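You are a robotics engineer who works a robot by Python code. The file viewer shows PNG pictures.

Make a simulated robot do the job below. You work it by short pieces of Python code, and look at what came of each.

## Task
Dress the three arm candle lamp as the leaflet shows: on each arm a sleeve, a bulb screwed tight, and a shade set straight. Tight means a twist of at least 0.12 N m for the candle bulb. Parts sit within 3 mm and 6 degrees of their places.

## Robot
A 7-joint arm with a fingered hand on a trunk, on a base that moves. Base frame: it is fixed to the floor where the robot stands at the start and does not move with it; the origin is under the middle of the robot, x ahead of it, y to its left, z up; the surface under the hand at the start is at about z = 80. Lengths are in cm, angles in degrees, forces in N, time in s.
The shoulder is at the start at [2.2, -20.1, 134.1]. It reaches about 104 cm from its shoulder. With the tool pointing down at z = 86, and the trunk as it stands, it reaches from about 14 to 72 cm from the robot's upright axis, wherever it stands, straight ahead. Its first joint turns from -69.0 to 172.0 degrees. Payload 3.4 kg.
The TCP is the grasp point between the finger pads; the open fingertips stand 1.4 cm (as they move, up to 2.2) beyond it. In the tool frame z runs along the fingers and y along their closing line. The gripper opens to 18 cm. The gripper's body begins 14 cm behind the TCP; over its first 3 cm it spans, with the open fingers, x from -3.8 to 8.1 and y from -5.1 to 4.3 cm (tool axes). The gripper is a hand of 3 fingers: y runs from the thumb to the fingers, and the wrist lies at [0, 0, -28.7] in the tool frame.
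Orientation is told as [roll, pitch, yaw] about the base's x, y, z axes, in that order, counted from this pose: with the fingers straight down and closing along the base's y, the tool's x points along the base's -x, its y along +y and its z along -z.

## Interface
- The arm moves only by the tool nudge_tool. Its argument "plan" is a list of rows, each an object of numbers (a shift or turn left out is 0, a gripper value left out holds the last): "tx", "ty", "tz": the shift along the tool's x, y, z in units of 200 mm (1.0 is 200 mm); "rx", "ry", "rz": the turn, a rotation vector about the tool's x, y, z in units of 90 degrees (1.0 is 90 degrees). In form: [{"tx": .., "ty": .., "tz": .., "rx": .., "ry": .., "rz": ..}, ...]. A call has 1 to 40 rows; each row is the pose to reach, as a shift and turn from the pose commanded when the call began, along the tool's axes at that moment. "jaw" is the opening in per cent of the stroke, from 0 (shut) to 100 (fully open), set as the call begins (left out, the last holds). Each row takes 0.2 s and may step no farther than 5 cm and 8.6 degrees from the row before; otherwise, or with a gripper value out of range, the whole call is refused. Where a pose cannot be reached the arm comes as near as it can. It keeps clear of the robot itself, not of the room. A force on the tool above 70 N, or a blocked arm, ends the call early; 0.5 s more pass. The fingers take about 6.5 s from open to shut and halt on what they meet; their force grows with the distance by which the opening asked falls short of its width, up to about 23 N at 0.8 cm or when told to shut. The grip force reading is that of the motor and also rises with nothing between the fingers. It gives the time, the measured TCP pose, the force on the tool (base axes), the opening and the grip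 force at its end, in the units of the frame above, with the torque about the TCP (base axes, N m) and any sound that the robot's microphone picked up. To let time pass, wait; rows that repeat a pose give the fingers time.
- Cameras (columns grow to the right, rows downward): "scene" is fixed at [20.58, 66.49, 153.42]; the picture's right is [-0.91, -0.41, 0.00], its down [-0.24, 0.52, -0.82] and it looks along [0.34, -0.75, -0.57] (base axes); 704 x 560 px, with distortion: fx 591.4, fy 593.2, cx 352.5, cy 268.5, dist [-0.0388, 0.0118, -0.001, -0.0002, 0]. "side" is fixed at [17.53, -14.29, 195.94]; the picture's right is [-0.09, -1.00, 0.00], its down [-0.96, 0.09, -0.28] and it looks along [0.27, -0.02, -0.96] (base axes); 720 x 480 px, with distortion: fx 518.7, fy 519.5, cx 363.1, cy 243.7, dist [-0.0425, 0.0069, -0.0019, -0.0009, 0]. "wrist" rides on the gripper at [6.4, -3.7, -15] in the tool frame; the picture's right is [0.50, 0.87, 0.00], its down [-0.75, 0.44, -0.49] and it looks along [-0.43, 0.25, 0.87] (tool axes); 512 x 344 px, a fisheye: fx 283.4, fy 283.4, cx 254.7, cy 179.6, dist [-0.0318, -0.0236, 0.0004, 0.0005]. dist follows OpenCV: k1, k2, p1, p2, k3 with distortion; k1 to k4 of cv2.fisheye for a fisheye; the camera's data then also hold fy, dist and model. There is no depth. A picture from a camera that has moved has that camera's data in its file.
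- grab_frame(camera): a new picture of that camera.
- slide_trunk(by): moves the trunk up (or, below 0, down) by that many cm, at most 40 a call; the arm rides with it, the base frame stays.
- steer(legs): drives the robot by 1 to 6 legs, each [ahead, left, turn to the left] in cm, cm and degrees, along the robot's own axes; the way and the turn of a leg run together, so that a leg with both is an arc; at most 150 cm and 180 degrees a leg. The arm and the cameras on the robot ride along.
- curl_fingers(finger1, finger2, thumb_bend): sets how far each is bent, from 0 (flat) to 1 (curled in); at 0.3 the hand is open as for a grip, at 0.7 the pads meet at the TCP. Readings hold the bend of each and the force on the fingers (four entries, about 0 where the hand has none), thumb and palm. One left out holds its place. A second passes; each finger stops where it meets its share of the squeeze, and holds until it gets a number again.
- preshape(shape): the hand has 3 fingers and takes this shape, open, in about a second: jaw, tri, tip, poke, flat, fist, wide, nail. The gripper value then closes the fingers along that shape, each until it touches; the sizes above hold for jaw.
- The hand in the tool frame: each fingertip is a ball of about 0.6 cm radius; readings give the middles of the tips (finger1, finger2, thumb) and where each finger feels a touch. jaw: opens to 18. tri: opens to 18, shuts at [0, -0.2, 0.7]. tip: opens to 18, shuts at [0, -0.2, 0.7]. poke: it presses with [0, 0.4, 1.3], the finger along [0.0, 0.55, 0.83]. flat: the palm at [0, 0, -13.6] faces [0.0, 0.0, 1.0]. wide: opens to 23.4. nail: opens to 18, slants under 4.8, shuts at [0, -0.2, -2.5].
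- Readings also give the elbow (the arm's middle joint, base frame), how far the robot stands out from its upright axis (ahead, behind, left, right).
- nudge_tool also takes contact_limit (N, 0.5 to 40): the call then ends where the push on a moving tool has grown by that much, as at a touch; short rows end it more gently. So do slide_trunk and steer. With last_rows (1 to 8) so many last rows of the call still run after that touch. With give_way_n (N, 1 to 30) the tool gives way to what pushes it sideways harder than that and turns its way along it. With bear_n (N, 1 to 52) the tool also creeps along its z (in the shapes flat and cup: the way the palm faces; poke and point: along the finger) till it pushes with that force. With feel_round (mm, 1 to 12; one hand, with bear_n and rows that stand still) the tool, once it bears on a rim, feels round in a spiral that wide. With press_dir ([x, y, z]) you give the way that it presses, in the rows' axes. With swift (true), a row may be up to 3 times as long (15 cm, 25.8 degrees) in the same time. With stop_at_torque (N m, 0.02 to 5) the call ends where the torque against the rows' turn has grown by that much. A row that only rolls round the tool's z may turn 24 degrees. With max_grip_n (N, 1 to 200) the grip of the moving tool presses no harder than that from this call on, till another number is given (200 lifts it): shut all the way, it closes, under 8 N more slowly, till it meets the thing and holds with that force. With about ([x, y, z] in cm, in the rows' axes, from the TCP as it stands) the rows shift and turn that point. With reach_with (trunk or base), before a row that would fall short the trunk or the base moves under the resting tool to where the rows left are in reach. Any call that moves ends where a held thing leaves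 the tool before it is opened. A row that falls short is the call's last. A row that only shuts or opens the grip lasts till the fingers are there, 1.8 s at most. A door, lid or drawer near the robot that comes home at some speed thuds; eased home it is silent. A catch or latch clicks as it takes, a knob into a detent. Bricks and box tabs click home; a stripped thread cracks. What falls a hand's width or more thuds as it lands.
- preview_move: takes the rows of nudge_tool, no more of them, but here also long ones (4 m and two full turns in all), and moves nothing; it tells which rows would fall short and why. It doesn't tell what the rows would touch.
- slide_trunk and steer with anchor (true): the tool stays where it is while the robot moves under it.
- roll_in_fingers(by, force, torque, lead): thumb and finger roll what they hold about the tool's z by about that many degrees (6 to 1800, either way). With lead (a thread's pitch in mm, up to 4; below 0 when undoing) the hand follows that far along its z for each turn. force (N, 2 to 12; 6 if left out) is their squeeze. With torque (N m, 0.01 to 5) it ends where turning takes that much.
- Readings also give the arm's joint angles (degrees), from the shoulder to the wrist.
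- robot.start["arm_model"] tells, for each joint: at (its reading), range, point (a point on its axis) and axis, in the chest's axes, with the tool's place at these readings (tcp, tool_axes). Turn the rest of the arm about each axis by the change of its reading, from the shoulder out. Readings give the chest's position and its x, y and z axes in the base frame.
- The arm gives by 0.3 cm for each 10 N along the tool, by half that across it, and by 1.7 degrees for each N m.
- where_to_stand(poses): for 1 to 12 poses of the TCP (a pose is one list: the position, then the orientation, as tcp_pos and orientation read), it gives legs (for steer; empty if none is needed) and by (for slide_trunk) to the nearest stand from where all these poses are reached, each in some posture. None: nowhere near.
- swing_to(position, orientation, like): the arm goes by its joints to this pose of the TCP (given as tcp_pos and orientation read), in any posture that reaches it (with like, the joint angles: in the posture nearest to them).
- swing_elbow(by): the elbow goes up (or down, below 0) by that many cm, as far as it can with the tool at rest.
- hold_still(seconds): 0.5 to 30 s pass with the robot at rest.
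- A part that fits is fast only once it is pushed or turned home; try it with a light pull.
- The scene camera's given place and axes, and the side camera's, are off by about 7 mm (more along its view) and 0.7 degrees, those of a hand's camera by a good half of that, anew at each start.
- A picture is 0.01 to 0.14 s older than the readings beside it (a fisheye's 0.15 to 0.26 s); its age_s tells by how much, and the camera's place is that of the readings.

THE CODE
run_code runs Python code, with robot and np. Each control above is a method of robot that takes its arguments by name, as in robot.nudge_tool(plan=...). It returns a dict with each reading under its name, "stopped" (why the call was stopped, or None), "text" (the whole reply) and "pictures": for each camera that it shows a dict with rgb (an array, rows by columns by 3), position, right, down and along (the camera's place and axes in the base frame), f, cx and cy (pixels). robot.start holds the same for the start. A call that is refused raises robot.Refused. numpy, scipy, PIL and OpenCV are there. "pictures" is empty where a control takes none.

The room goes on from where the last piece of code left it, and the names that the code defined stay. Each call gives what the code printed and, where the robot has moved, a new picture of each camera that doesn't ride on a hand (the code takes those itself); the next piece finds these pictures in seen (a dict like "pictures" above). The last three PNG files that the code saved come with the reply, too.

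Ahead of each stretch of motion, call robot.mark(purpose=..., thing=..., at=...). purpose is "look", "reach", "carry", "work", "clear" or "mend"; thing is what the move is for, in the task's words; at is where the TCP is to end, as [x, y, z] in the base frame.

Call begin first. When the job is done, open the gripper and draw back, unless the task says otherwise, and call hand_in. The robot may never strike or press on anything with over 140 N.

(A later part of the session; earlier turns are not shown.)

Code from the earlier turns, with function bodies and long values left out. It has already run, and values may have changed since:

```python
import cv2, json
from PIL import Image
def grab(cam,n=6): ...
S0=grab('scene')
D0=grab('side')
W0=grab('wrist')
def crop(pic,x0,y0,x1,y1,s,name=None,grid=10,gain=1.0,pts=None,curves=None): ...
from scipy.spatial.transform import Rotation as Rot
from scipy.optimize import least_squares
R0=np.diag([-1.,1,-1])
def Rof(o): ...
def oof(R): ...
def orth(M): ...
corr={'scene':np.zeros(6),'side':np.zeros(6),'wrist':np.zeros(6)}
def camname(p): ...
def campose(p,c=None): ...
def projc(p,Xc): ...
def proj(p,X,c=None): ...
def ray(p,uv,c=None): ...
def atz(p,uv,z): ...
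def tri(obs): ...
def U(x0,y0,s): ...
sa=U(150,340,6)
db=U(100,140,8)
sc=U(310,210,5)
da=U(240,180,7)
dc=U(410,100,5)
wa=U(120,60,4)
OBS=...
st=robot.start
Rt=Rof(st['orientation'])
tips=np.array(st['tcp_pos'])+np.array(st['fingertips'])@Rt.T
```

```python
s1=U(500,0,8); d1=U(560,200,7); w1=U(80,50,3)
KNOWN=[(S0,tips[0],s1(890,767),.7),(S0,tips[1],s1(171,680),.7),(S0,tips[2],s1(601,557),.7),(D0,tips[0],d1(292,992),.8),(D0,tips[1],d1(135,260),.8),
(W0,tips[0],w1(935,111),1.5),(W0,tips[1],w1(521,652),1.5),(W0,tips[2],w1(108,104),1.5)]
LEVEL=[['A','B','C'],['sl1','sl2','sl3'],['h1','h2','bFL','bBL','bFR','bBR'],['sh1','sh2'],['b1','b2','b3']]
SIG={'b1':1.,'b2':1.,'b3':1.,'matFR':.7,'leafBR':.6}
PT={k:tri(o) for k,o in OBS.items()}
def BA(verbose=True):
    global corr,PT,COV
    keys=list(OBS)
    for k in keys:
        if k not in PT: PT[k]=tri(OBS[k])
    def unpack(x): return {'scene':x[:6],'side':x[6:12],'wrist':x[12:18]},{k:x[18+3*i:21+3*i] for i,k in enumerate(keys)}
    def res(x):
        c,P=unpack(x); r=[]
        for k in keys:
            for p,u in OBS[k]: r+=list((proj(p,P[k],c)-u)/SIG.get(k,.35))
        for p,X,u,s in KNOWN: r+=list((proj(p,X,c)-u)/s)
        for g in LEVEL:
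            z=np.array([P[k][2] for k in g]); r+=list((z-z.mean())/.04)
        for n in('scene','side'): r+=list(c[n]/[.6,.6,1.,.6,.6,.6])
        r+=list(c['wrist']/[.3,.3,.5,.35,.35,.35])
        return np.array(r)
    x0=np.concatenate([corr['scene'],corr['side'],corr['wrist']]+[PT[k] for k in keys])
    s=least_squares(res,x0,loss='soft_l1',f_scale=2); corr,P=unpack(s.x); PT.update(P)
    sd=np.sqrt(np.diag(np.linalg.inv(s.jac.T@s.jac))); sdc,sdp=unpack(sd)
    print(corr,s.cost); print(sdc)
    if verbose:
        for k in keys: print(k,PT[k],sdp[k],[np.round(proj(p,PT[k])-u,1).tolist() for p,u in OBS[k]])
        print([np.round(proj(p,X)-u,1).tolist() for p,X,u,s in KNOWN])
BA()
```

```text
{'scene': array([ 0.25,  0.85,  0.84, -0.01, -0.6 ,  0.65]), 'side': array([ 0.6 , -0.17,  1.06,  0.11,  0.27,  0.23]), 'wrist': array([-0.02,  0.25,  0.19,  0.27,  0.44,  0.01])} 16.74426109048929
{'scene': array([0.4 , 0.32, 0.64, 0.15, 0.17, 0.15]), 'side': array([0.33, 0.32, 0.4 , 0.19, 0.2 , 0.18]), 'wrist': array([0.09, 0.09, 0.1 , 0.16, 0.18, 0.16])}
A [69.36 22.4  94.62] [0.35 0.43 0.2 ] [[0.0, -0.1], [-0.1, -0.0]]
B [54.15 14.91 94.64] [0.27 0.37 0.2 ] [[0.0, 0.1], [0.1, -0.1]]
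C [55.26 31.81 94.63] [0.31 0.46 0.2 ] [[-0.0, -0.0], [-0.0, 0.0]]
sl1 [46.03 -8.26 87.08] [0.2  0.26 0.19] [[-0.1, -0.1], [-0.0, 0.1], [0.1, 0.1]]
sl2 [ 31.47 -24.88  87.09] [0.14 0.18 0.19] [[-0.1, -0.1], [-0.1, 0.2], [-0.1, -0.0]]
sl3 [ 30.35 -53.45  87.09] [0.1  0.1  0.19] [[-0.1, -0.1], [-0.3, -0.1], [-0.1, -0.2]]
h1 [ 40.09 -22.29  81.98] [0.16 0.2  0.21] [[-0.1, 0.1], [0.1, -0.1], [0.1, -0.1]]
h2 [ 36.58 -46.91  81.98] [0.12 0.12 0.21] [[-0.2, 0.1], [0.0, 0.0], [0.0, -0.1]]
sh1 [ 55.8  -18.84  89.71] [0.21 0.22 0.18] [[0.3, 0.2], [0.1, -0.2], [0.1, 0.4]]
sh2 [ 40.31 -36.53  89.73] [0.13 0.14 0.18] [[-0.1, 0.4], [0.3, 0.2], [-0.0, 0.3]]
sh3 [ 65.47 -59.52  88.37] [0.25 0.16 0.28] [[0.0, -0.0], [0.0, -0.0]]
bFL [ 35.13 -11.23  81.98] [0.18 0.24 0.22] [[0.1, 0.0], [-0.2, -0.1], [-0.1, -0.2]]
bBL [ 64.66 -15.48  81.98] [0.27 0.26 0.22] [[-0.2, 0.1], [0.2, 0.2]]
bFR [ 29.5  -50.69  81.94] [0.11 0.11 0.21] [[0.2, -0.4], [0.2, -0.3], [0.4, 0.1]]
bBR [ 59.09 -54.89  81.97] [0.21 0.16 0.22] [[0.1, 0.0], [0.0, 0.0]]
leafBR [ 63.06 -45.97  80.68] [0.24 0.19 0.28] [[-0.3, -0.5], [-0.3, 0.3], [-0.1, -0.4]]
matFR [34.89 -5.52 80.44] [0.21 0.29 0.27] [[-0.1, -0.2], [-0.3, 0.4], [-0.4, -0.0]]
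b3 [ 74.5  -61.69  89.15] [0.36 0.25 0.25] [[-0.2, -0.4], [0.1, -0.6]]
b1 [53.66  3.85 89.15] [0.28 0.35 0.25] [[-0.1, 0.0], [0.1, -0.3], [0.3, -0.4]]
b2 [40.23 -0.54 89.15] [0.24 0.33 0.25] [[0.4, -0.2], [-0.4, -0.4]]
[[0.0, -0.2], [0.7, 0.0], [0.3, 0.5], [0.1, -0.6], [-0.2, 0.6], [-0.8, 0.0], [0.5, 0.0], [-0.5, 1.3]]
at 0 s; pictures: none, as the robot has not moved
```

```python
def circ(c,r,z=None,n=40,ax=None):
    t=np.linspace(0,2*np.pi,n,endpoint=False); c=np.array(c,float).copy()
    if z is not None: c=np.array([c[0],c[1],z])
    if ax is None: e1,e2=np.array([1.,0,0]),np.array([0,1.,0])
    else:
        ax=np.array(ax,float)/np.linalg.norm(ax); e1=np.cross([0,1.,0],ax); e1/=np.linalg.norm(e1); e2=np.cross(ax,e1)
    return c+r*(np.outer(np.cos(t),e1)+np.outer(np.sin(t),e2))
def around(p,X,h,s,curves=None,gain=1.3,pts=None,hy=None,grid=10):
    u=proj(p,X); hy=hy or h; H,W=p['rgb'].shape[:2]
    x0=int(np.clip(round(u[0])-h,0,W-2*h)); y0=int(np.clip(round(u[1])-hy,0,H-2*hy))
    return crop(p,x0,y0,x0+2*h,y0+2*hy,s,None,gain=gain,grid=grid,curves=[proj(p,c) for c in curves] if curves else None,pts=proj(p,np.atleast_2d(pts)) if pts is not None else None)
def save(rows,name):
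    rows=[np.hstack(r) for r in rows]; W=max(r.shape[1] for r in rows)
    Image.fromarray(np.vstack([np.pad(r,((0,0),(0,W-r.shape[1]),(0,0))) for r in rows])).save(name)
Z=lambda z:np.array([0,0,z])
rows=[]
for p in(S0,D0):
    rows.append([around(p,PT[k]-Z(3.5),30,7,[circ(PT[k],1.05),circ(PT[k],.65),circ(PT[k]-Z(6.7),1.05),circ(PT[k]-Z(6.7),2.5)],hy=36) for k in'ABC'])
save(rows,'a.png')
rows=[]
for p in(S0,D0,W0):
    rows.append([around(p,PT[k]-Z(3.2),24,8,[circ(PT[k],1.5),circ(PT[k],1.1),circ(PT[k]-Z(6.5),1.5)]) for k in['sl1','sl2','sl3']])
save(rows,'b.png')
save([[around(S0,PT[k]-Z(4.3),16,16,hy=28) for k in['b1','b2']]],'c.png')
```

```text
at 0 s; pictures: a.png, b.png, c.png
```

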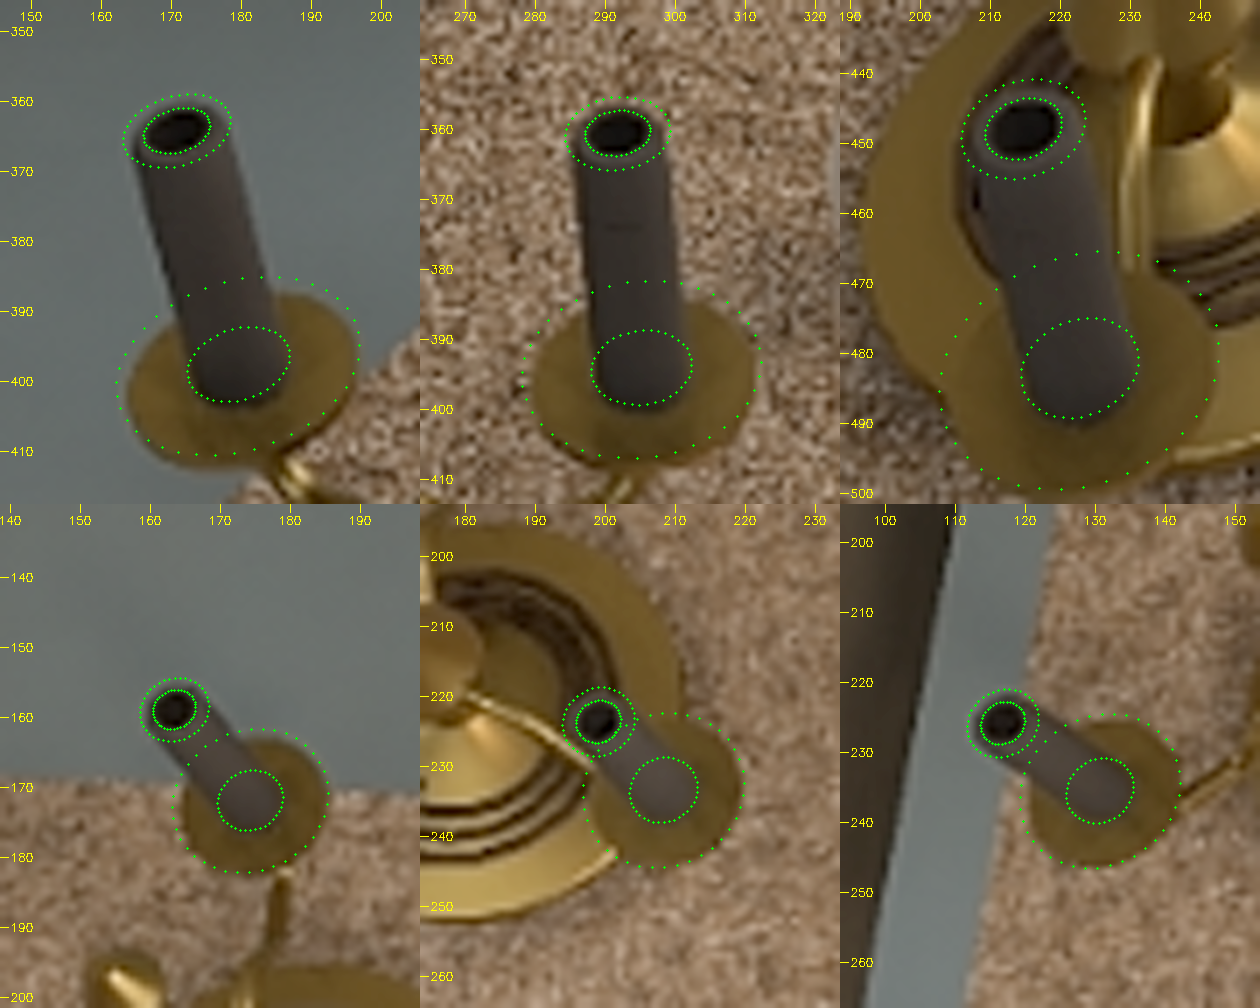

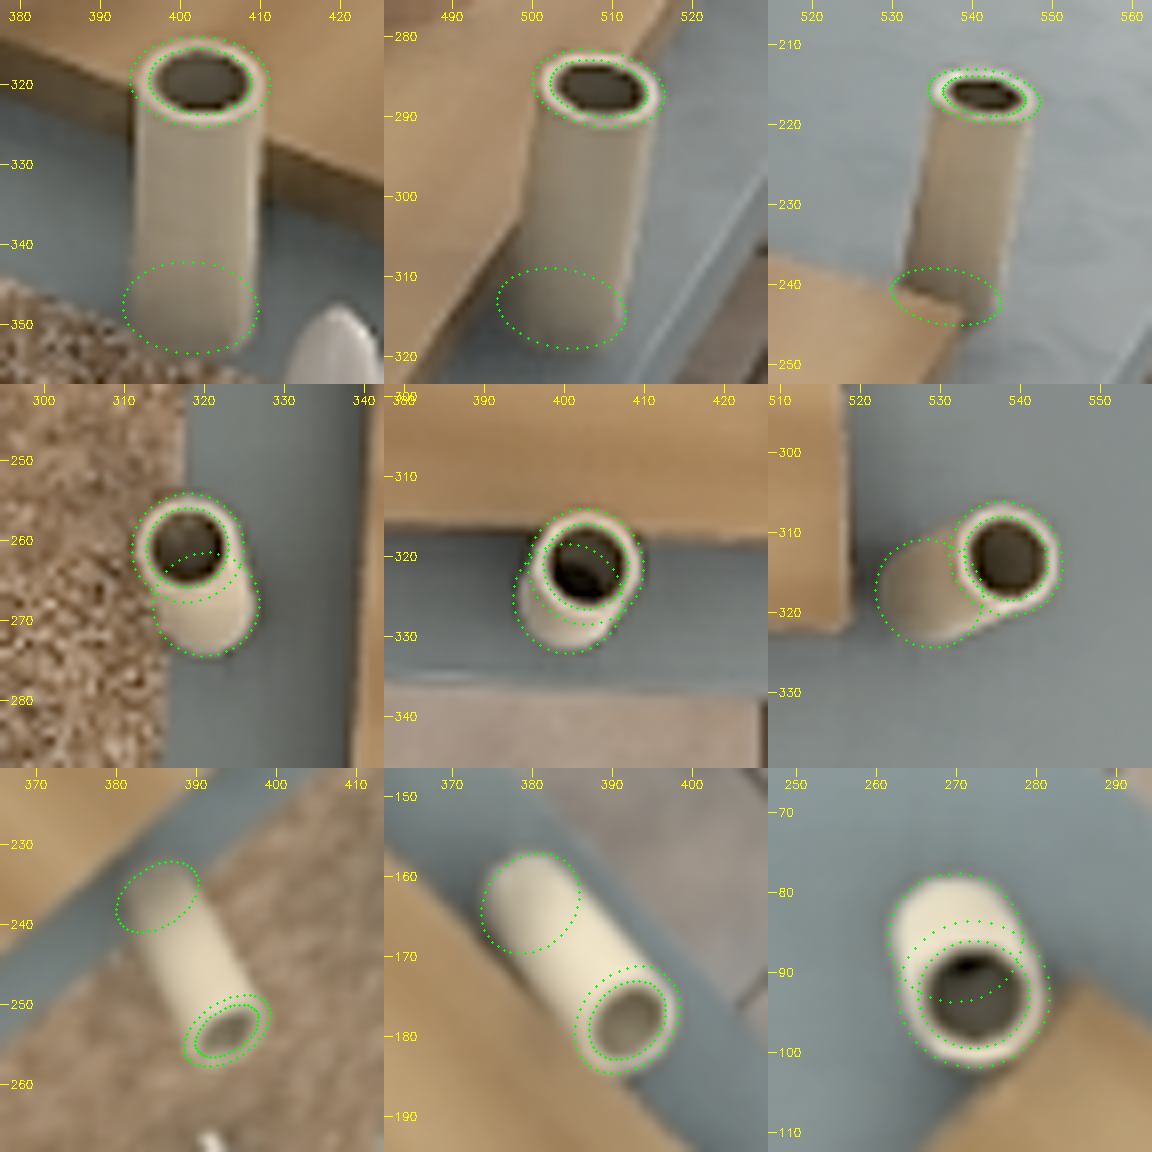

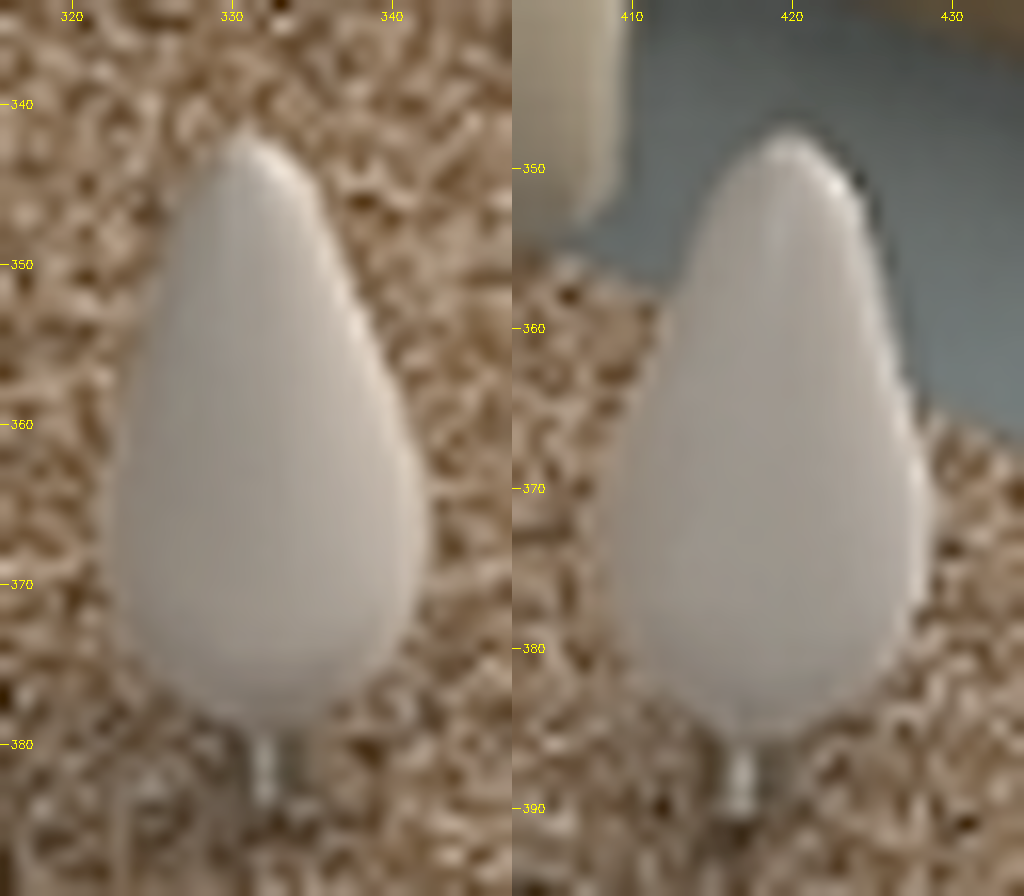

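```python
ZT=80.4
BP=[(0,.55),(1.7,.55),(2.2,1.1),(2.9,1.58),(3.7,1.75),(4.5,1.65),(6,1.2),(7.9,.65),(8.75,.2)]
def revol(c,prof,ax=None,n=40):
    a=np.array([0,0,1.]) if ax is None else np.array(ax)/np.linalg.norm(ax)
    return [circ(np.array(c)+a*h,r,ax=a,n=n) for h,r in prof]
B=lambda k,z=ZT:np.array([PT[k][0],PT[k][1],z])
save([[around(S0,PT[k]-Z(4.3),16,12,revol(B(k),BP),hy=28) for k in['b1','b2']]+[around(W0,PT['b1']-Z(4.3),10,21,revol(B('b1'),BP),hy=16)],
      [around(p,PT[k]-Z(4.3),15,10,revol(B(k),BP,n=24)) for p,k in[(D0,'b1'),(D0,'b2'),(D0,'b3'),(W0,'b3')]]],'a.png')
SP=[(0,2.55),(-.7,2.6),(-7.7,4.5),(-3,1.0)]
save([[around(p,PT[k]-Z(3.8),32,6,revol(PT[k],SP)) for k in['sh1','sh2','sh3']] for p in(S0,D0,W0)],'b.png')
crop(D0,300,120,485,185,8,'c.png',grid=0)
L=(PT['A']+PT['B']+PT['C'])/3; print(L,[np.linalg.norm(PT[k]-L) for k in 'ABC'])
print('finial',tri([(S0,sa(440,165)),(D0,db(432,453))]))
print('leaflet TL,TR',tri([(S0,(198,180)),(D0,(291,52))]),tri([(S0,(334.5,109)),(D0,(500,64))]))
print('table front',[atz(D0,u,ZT) for u in[(90,320),(360,335),(700,349)]],'back',[atz(D0,u,ZT) for u in[(138,86),(520,102),(700,111)]])
for k,z in [('sl3',85),('sl2',85),('sl1',85),('b1',84),('b2',84),('b3',84),('sh1',89),('sh2',89),('sh3',88),('A',93),('A',112),('B',93),('C',93),('C',112)]:
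    print(k,z,robot.where_to_stand(poses=[[float(PT[k][0]),float(PT[k][1]),z,0,0,0]])['text'])
```

```text
[59.59 23.04 94.63] [np.float64(9.794364806838772), np.float64(9.786721795527164), np.float64(9.7839317790951)]
finial [59.51 22.91 98.35]
leaflet TL,TR [ 84.19  -7.11 106.71] [ 77.79 -48.31 106.53]
table front [array([38.93, 43.73, 80.4 ]), array([ 30.23, -15.82,  80.4 ]), array([ 19.57, -90.67,  80.4 ])] back [array([97.66, 34.55, 80.4 ]), array([ 84.03, -61.3 ,  80.4 ]), array([  77.63, -107.14,   80.4 ])]
sl3 85 legs: []
by: 0.0
sl2 85 legs: []
by: 0.0
sl1 85 legs: []
by: 0.0
b1 84 legs: []
by: 0.0
b2 84 legs: []
by: 0.0
b3 84 legs: [[22.5, -7.5, 0.0]]
by: -10.0
sh1 89 legs: []
by: 0.0
sh2 89 legs: []
by: 0.0
sh3 88 legs: [[15.0, -7.5, 0.0]]
by: 0.0
A 93 legs: [[15.0, 15.0, 0.0]]
by: 0.0
A 112 legs: [[15.0, 15.0, 0.0]]
by: 0.0
B 93 legs: [[7.5, 0.0, 0.0]]
by: 0.0
C 93 legs: [[7.5, 15.0, 0.0]]
by: 0.0
C 112 legs: [[7.5, 15.0, 0.0]]
by: 0.0
at 0 s; pictures: scene, side, a.png, b.png, c.png
```

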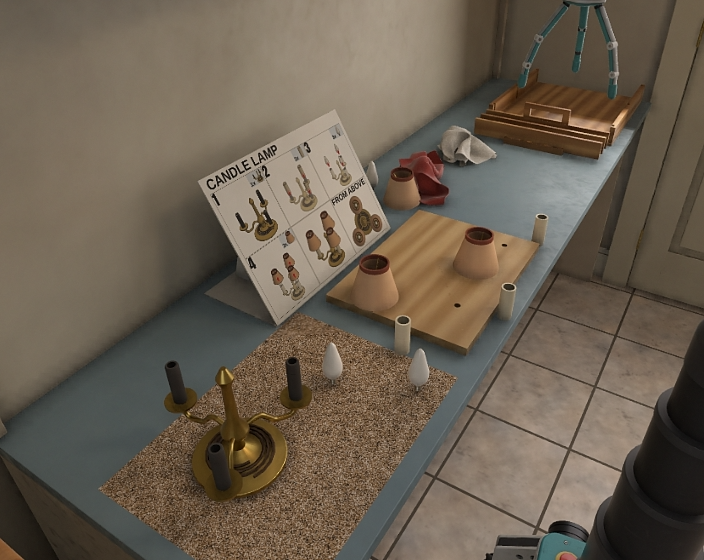

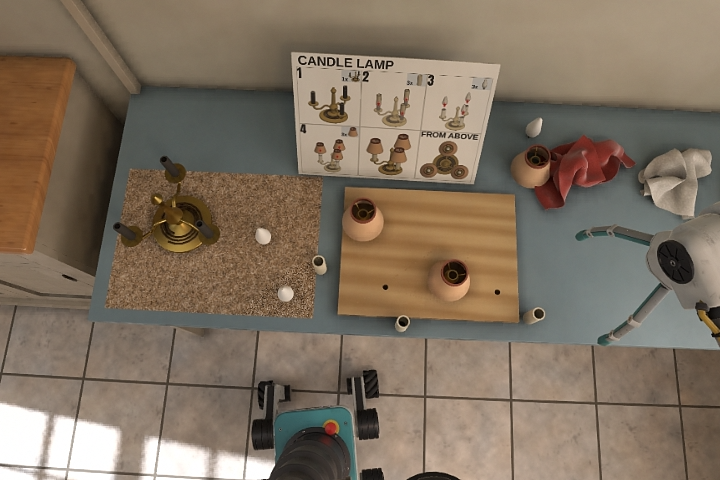

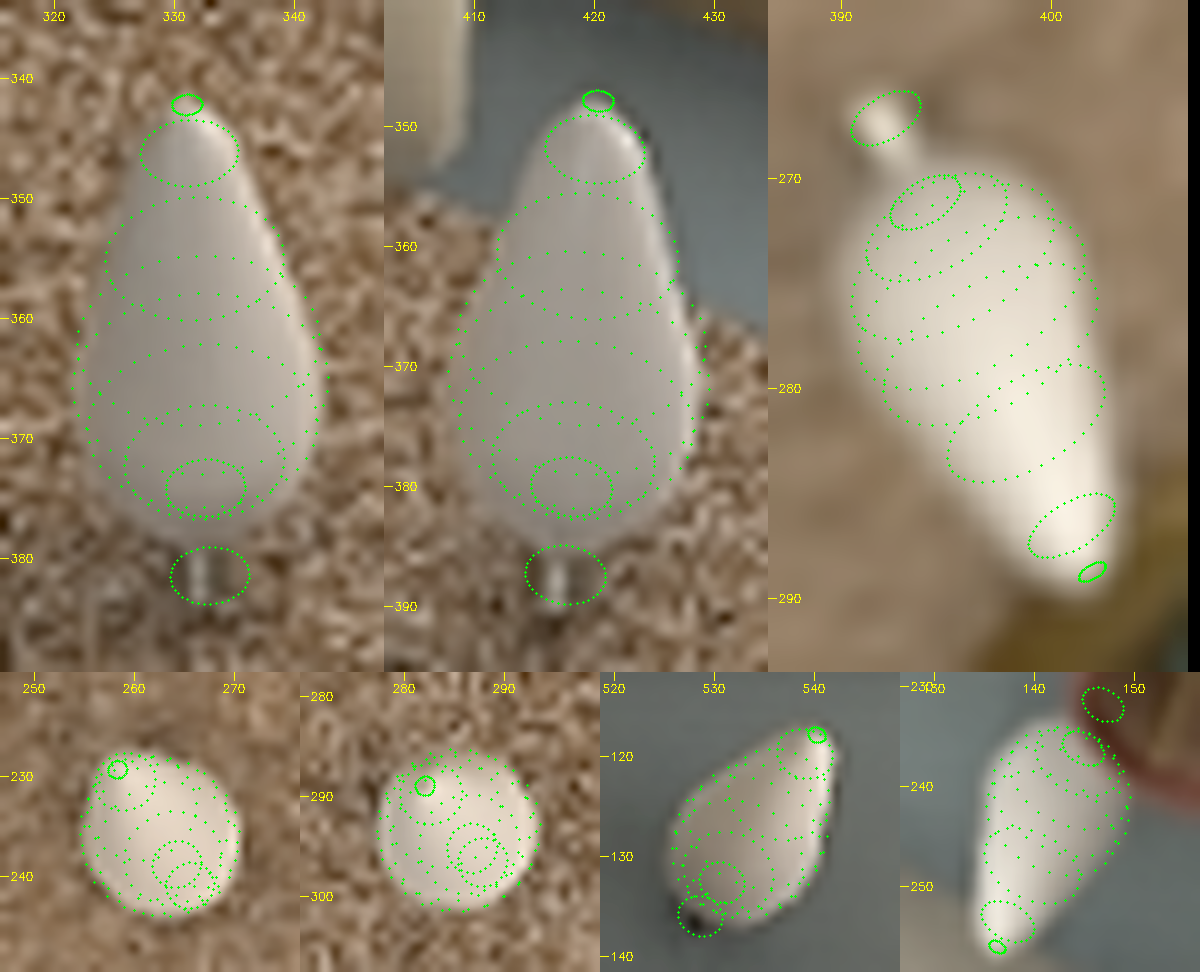

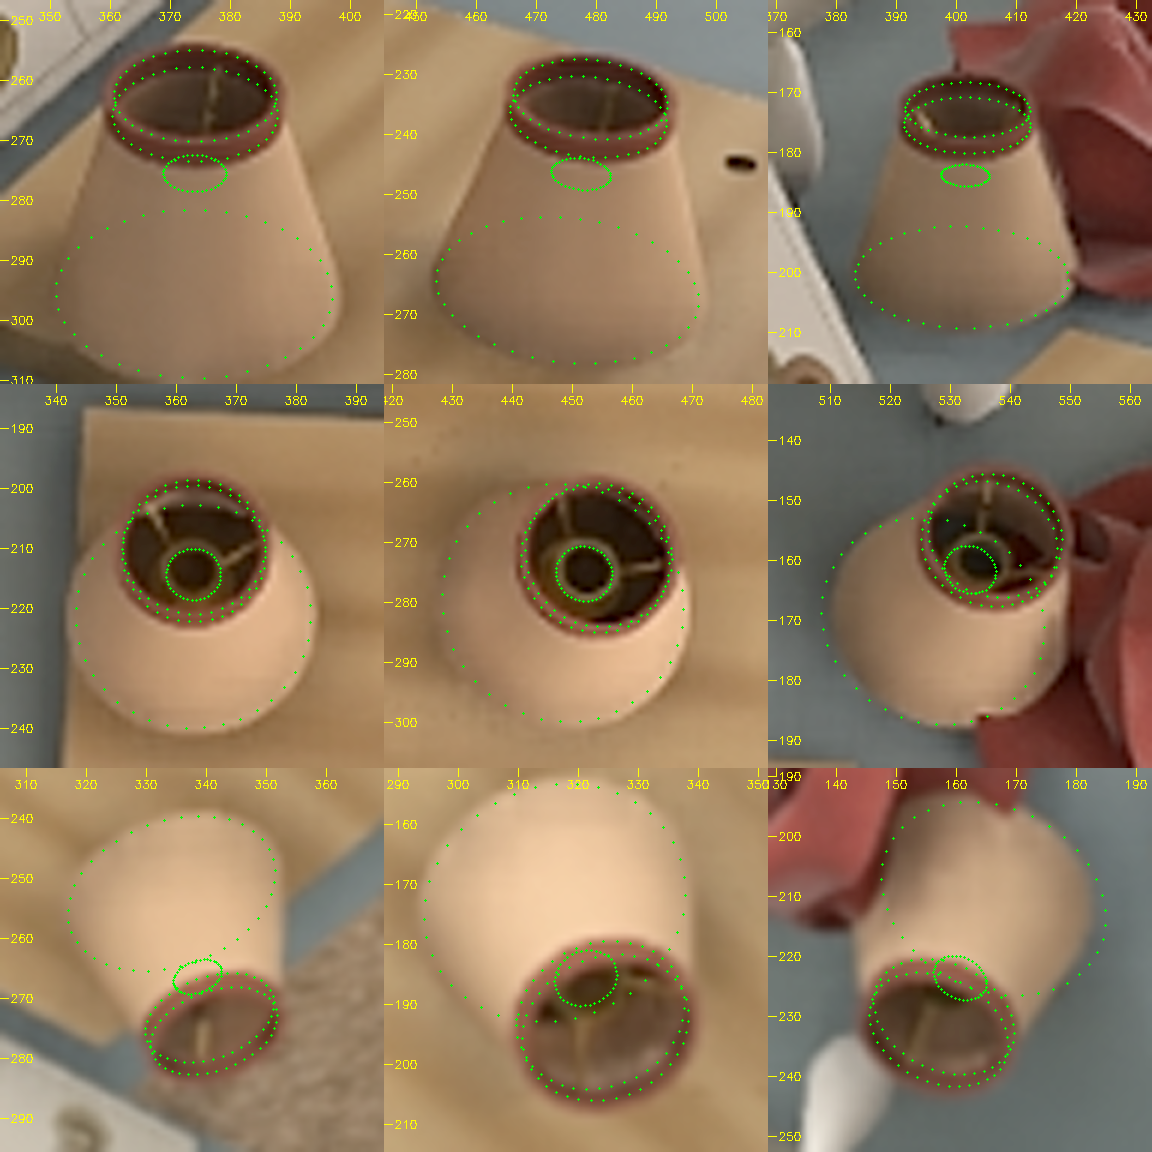

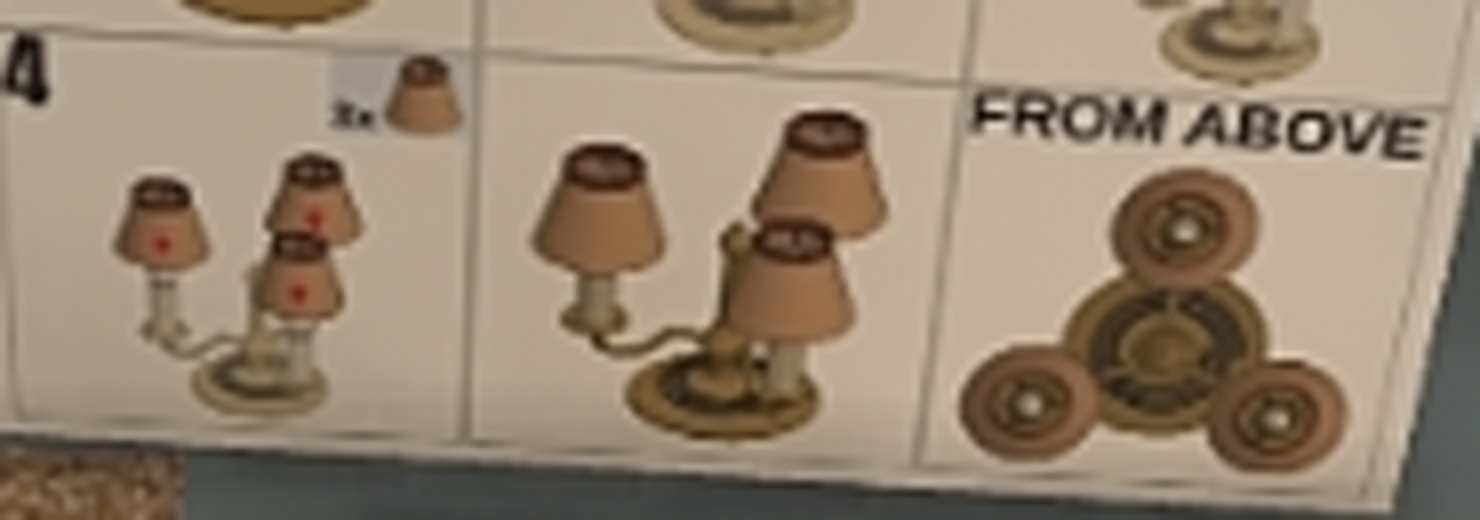

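```python
AM=robot.start['arm_model']; Q0=np.array(AM['at']); JP=np.array(AM['point']); JA=np.array(AM['axis']); JA/=np.linalg.norm(JA,axis=1)[:,None]; JR=np.array(AM['range'])
def fk(q):
    R=np.eye(3); t=np.zeros(3); pts=[]
    for i in range(7):
        pts.append(R@JP[i]+t)
        Ri=Rot.from_rotvec(JA[i]*np.radians(q[i]-Q0[i])).as_matrix()
        t=R@(JP[i]-Ri@JP[i])+t; R=R@Ri
    return R@np.array(AM['tcp'])+t, R@orth(np.array(AM['tool_axes']).T), np.array(pts)
def Rz(a): return Rot.from_euler('z',a,degrees=True).as_matrix()
def ik(pos,yaw,base,q0=Q0,zc=134.06):
    Rb=Rz(base[2]); o=np.array([base[0],base[1],zc])+Rb@np.array([.45,-1.1,0])
    p=Rb.T@(np.array(pos)-o); Rt=Rb.T@Rof([0,0,yaw])
    lo=JR[:,0].copy(); hi=JR[:,1].copy(); lo[6]=-400;hi[6]=400
    def f(q):
        a,R,_=fk(q); return np.r_[a-p,Rot.from_matrix(R@Rt.T).as_rotvec()*40,(q-q0)[:6]*.002]
    s=least_squares(f,np.clip(q0,lo+1,hi-1),bounds=(lo,hi)); a,R,pts=fk(s.x)
    return s.x,np.linalg.norm(s.fun[:6]),o+Rb@pts[3]
T=[('sl3',85),('sl3',104),('sl2',85),('sl2',104),('sl1',85),('sl1',104),('b1',84),('b2',84),('b2',104),('b3',84),('sh1',89),('sh2',89),('sh2',108),('sh3',88),('A',93),('A',114),('B',93),('C',93),('C',114)]
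for base in [(12,12,15),(14,-5,40)]:
    print(base)
    for k,z in T:
        q,e,el=ik([PT[k][0],PT[k][1],z],0,base); print(' ',k,z,np.round(q),round(e,2),np.round(el))
ps=lambda L,y=0:[[float(PT[k][0]),float(PT[k][1]),z,0,0,y] for k,z in L]
print(robot.where_to_stand(poses=ps([('sl2',85),('sl1',85),('b1',84),('b2',84),('A',93),('A',114),('C',93),('C',114)]))['text'])
print(robot.where_to_stand(poses=ps([('b3',84),('sh3',88),('sh1',89),('sh2',89),('A',98),('A',114),('C',98),('C',114)]))['text'])
print([atz(D0,u,5) for u in[(262,382),(376,371),(252,435),(378,425)]],[atz(D0,u,0) for u in[(205,335),(185,330)]])
```

```text
(12, 12, 15)
  sl3 85 [  74.  131. -122.  113.   82.  -45.  -92.] 0.0 [  6. -43. 139.]
  sl3 104 [ 74. 145. -92. 122.  96. -73. -99.] 0.0 [ -2. -38. 143.]
  sl2 85 [ -5. 111. -85. 144.  -2. -32.  18.] 0.01 [ 30. -42. 145.]
  sl2 104 [ -11.  147.  -59.  144.  164.   -9. -123.] 8.93 [ 33. -27. 164.]
  sl1 85 [ -17.   49.  -18.  144.   38. -102.  -27.] 0.02 [ 23. -36. 109.]
  sl1 104 [ 140.   75. -147.  144.   97.  -77.  -14.] 7.33 [ 38. -40. 142.]
  b1 84 [ 44.  55. -79. 131.  53. -86.  -0.] 0.0 [ 44. -31. 117.]
  b2 84 [ -18.   25.  -27.  144.   14. -115.  -34.] 0.89 [ 16. -24. 100.]
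  b2 104 [ 140.   39. -147.  144.  112.  -52.   -0.] 11.03 [ 47. -23. 156.]
  b3 84 [  57.   61.  -67.   20.   90.  -70. -118.] 4.09 [ 46. -33. 124.]
  sh1 89 [ 40.  89. -72. 133.  67. -68. -27.] 0.0 [ 33. -43. 132.]
  sh2 89 [  56.  120. -106.  136.   66.  -47.  -52.] 0.0 [ 15. -44. 143.]
  sh2 108 [ 69. 136. -77. 143.  98. -77. -67.] 0.0 [  5. -41. 144.]
  sh3 88 [  42.   82.  -64.   56.   98.  -69. -104.] 0.0 [ 36. -42. 129.]
  A 93 [ 68.  26. -80.  96.  71. -92.  -7.] 0.0 [ 56. -12. 121.]
  A 114 [  85.   26.  -71.   99.   88. -107.   -3.] 0.0 [ 58. -11. 132.]
  B 93 [ 59.  40. -79. 130.  66. -97.  11.] 0.0 [ 52. -22. 119.]
  C 93 [ 67.  15. -85. 108.  68. -95.  15.] 0.0 [ 55.  -5. 120.]
  C 114 [  86.   14.  -73.  110.   92. -106.   20.] 0.0 [ 58.  -4. 133.]
(14, -5, 40)
  sl3 85 [  56.  147. -147.  132.   51.  -18.  -55.] 3.12 [ 22. -54. 150.]
  sl3 104 [  14.  147. -117.  139.  164.   -6. -147.] 4.18 [ 37. -42. 164.]
  sl2 85 [  31.   87. -147.  144.  -33.  -60.   61.] 4.95 [ 53. -49. 130.]
  sl2 104 [  12.  147.  -96.  144.  164.  -20. -128.] 20.36 [ 39. -41. 164.]
  sl1 85 [ -25.   14.  -14.  144.    7. -115.  -28.] 2.31 [ 25. -34.  99.]
  sl1 104 [ 139.   57. -147.  144.  106.  -65.   18.] 12.28 [ 62. -32. 149.]
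  b1 84 [ 42.  57. -79. 134.  51. -86.  26.] 0.0 [ 61. -32. 117.]
  b2 84 [ -10.   29.  -45.  144.   14. -115.    7.] 0.87 [ 37. -34. 100.]
  b2 104 [ 155.  -10. -147.  144.  164.  -17.   -0.] 8.08 [ 37.  -1. 167.]
  b3 84 [  48.  103. -103.   76.  121.  -42.  -92.] 0.0 [ 50. -51. 138.]
  sh1 89 [-39. 131. -36. 144.  16. -23.  58.] 0.01 [ 61. -31. 152.]
  sh2 89 [  10.  120. -116.  144.  -29.  -26.   54.] 0.01 [ 48. -48. 151.]
  sh2 108 [ 106.  147.  -80.  144.  108. -115.  -49.] 12.74 [ 21. -56. 127.]
  sh3 88 [  65.  122. -111.  101.   98.  -46.  -77.] 0.0 [ 38. -56. 141.]
  A 93 [ 67.  35. -76.  96.  71. -91.   9.] 0.0 [ 65. -14. 122.]
  A 114 [  84.   35.  -69.   98.   88. -108.   12.] 0.0 [ 67. -13. 132.]
  B 93 [ 59.  43. -78. 128.  67. -96.  32.] 0.0 [ 65. -20. 119.]
  C 93 [ 68.  20. -82.  98.  70. -93.  26.] 0.0 [ 62.  -4. 121.]
  C 114 [  86.   19.  -72.  100.   89. -106.   30.] 0.0 [ 64.  -3. 133.]
legs: [[15.0, 15.0, 0.0]]
by: 0.0
legs: [[22.5, 0.0, 0.0], [0.0, 0.0, 15.0]]
by: 0.0
[array([25.03, 19.82,  5.  ]), array([ 25.06, -20.9 ,   5.  ]), array([ 7.43, 24.11,  5.  ]), array([  6.68, -19.75,   5.  ])] [array([44.18, 41.25,  0.  ]), array([46.72, 48.73,  0.  ])]
at 0 s; pictures: scene, side
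```

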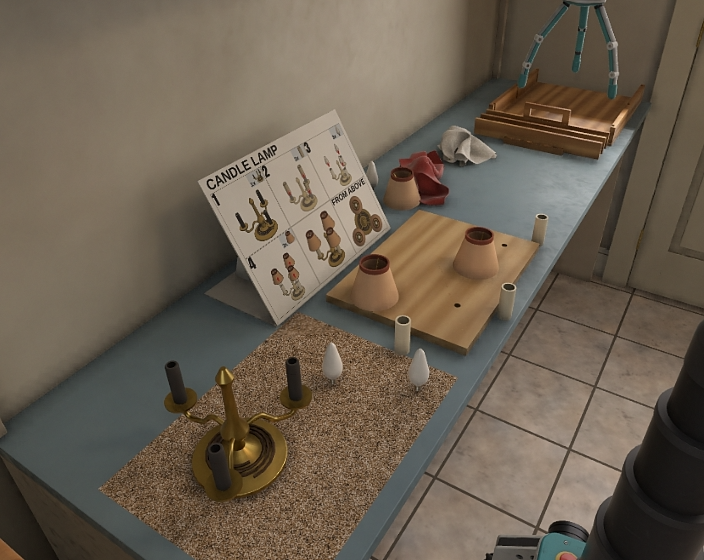

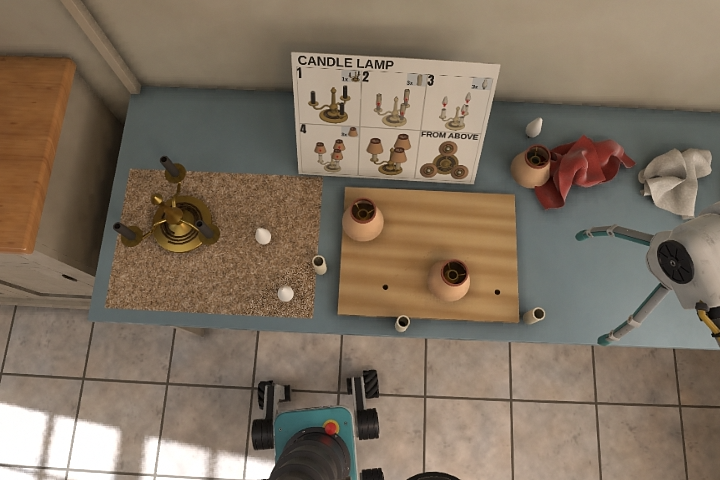

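```python
LAST=robot.start; LOG=[]
def show(r,full=False):
    global LAST
    LAST={**LAST,**r}; LOG.append({k:v for k,v in r.items() if k!='pictures'})
    if full: print(r['text'])
    else:
        skip=('elbow','trunk travel','stands out','chest','shape','robot x')
        print(' | '.join(l for l in r['text'].split('\n') if not l.startswith(skip)))
    return r
def cur(): return np.array(LAST['tcp_pos'],float),Rof(LAST['orientation'])
def row(p0,Ra,p,R):
    t=Ra.T@(np.array(p)-p0)/20; w=Rot.from_matrix(Ra.T@R).as_rotvec(degrees=True)/90
    return dict(zip(['tx','ty','tz','rx','ry','rz'],[float(v) for v in np.r_[t,w]]))
def plan(wps,ori=None,v=4.2,acc=1.0,rad=6,wmax=7.):
    p0,Ra=cur(); W=[p0]+[np.array(w,float) for w in wps]; Rb=Ra if ori is None else (Rof(ori) if np.ndim(ori)==1 else ori)
    pts=[W[0]]
    for i in range(1,len(W)-1):
        a,b,c=W[i-1:i+2]; la,lc=np.linalg.norm(a-b),np.linalg.norm(c-b)
        s=b+(a-b)/la*min(rad,la*.5); e=b+(c-b)/lc*min(rad,lc*.5)
        pts+=[(1-t)**2*s+2*t*(1-t)*b+t*t*e for t in np.linspace(0,1,15)]
    pts.append(W[-1]); pts=np.array(pts); d=np.r_[0,np.cumsum(np.linalg.norm(np.diff(pts,axis=0),axis=1)+1e-9)]; Ln=d[-1]
    w=Rot.from_matrix(Ra.T@Rb).as_rotvec(degrees=True); na=max(v/acc,1)
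    for n in range(1,41):
        st=np.array([min(i+1,n-i,na) for i in range(n)],float); f=st/st.sum()
        if f[0]*Ln<=acc*1.001 and f.max()*Ln<=v and f.max()*np.linalg.norm(w)<=wmax: break
    return [row(p0,Ra,[np.interp(s*Ln,d,pts[:,j]) for j in range(3)],Ra@Rot.from_rotvec(w*s,degrees=True).as_matrix()) for s in np.cumsum(f)]
def go(wps,ori=None,v=4.2,acc=1.0,rad=6,hold=0,wmax=7.,**kw):
    rows=plan(wps,ori,v,acc,rad,wmax); rows+=[rows[-1]]*hold
    return show(robot.nudge_tool(plan=rows,**kw))
def pv(wps,ori=None,**k): print(robot.preview_move(plan=plan(wps,ori,**k))['text'])
def mark(p,t,at): robot.mark(purpose=p,thing=t,at=[round(float(x),2) for x in at])
def XY(k,z): return np.array([PT[k][0],PT[k][1],z])
def wg(n=8):
    p=grab('wrist',n); p['tcp'],p['R']=cur(); p['tips']=np.array(LAST['fingertips']); return p
mark('reach','sleeve',XY('sl3',85.6))
show(robot.preshape(shape='tip'))
r=go([XY('sl3',102),XY('sl3',92)],[0,0,0],v=2.2,acc=.7,jaw=32)
W1=wg(); print(r['pictures'].keys())
crop(W1,0,0,512,344,2,'a.png',grid=20,curves=[proj(W1,circ(PT['sl3'],1.4)),proj(W1,circ(PT['sl3'],1.4,ZT))],pts=proj(W1,np.array([PT[k] for k in ['h1','h2','bFR','bBR','sh2','sl2']])));
```

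```text
clock: 0.9 | tcp_pos: [30.28, -57.05, 116.25] | orientation: [0.0, 0.1, 0.1] | wrist_force: [0.5, 0.2, -0.6] | moment: [-0.02, -0.01, -0.02] | finger_gap: 17.99 | grasp_force: 0.1 | bend: [0.3, 0.3, 0.3] | finger forces: [0.0, 0.0, 0.1, 0.0, 0.0, 0.0] | fingertips: [[8.32, 4.79, 0.68], [-8.29, 4.87, 0.67], [0.05, -9.66, 0.75]] | joint angles: [61.9, 109.9, -50.1, 122.8, 104.6, -95.8, -73.2]
clock: 4.9 | tcp_pos: [30.23, -53.45, 91.99] | orientation: [0.0, 0.1, 0.2] | wrist_force: [0.3, -0.1, 0.4] | moment: [0.01, -0.02, 0.05] | finger_gap: 5.75 | grasp_force: 0.1 | bend: [0.57, 0.57, 0.57] | finger forces: [0.0, 0.1, 0.1, 0.1, 0.0, 0.0] | fingertips: [[2.99, 1.7, 0.68], [-2.99, 1.71, 0.7], [-0.03, -3.45, 0.63]] | joint angles: [47.9, 103.6, -77.5, 127.2, 78.9, -61.6, -62.4] | joints allow a turn about the tool's z of: [230.0, -110.0]
dict_keys([])
at 5 s; pictures: scene, side, a.png
```

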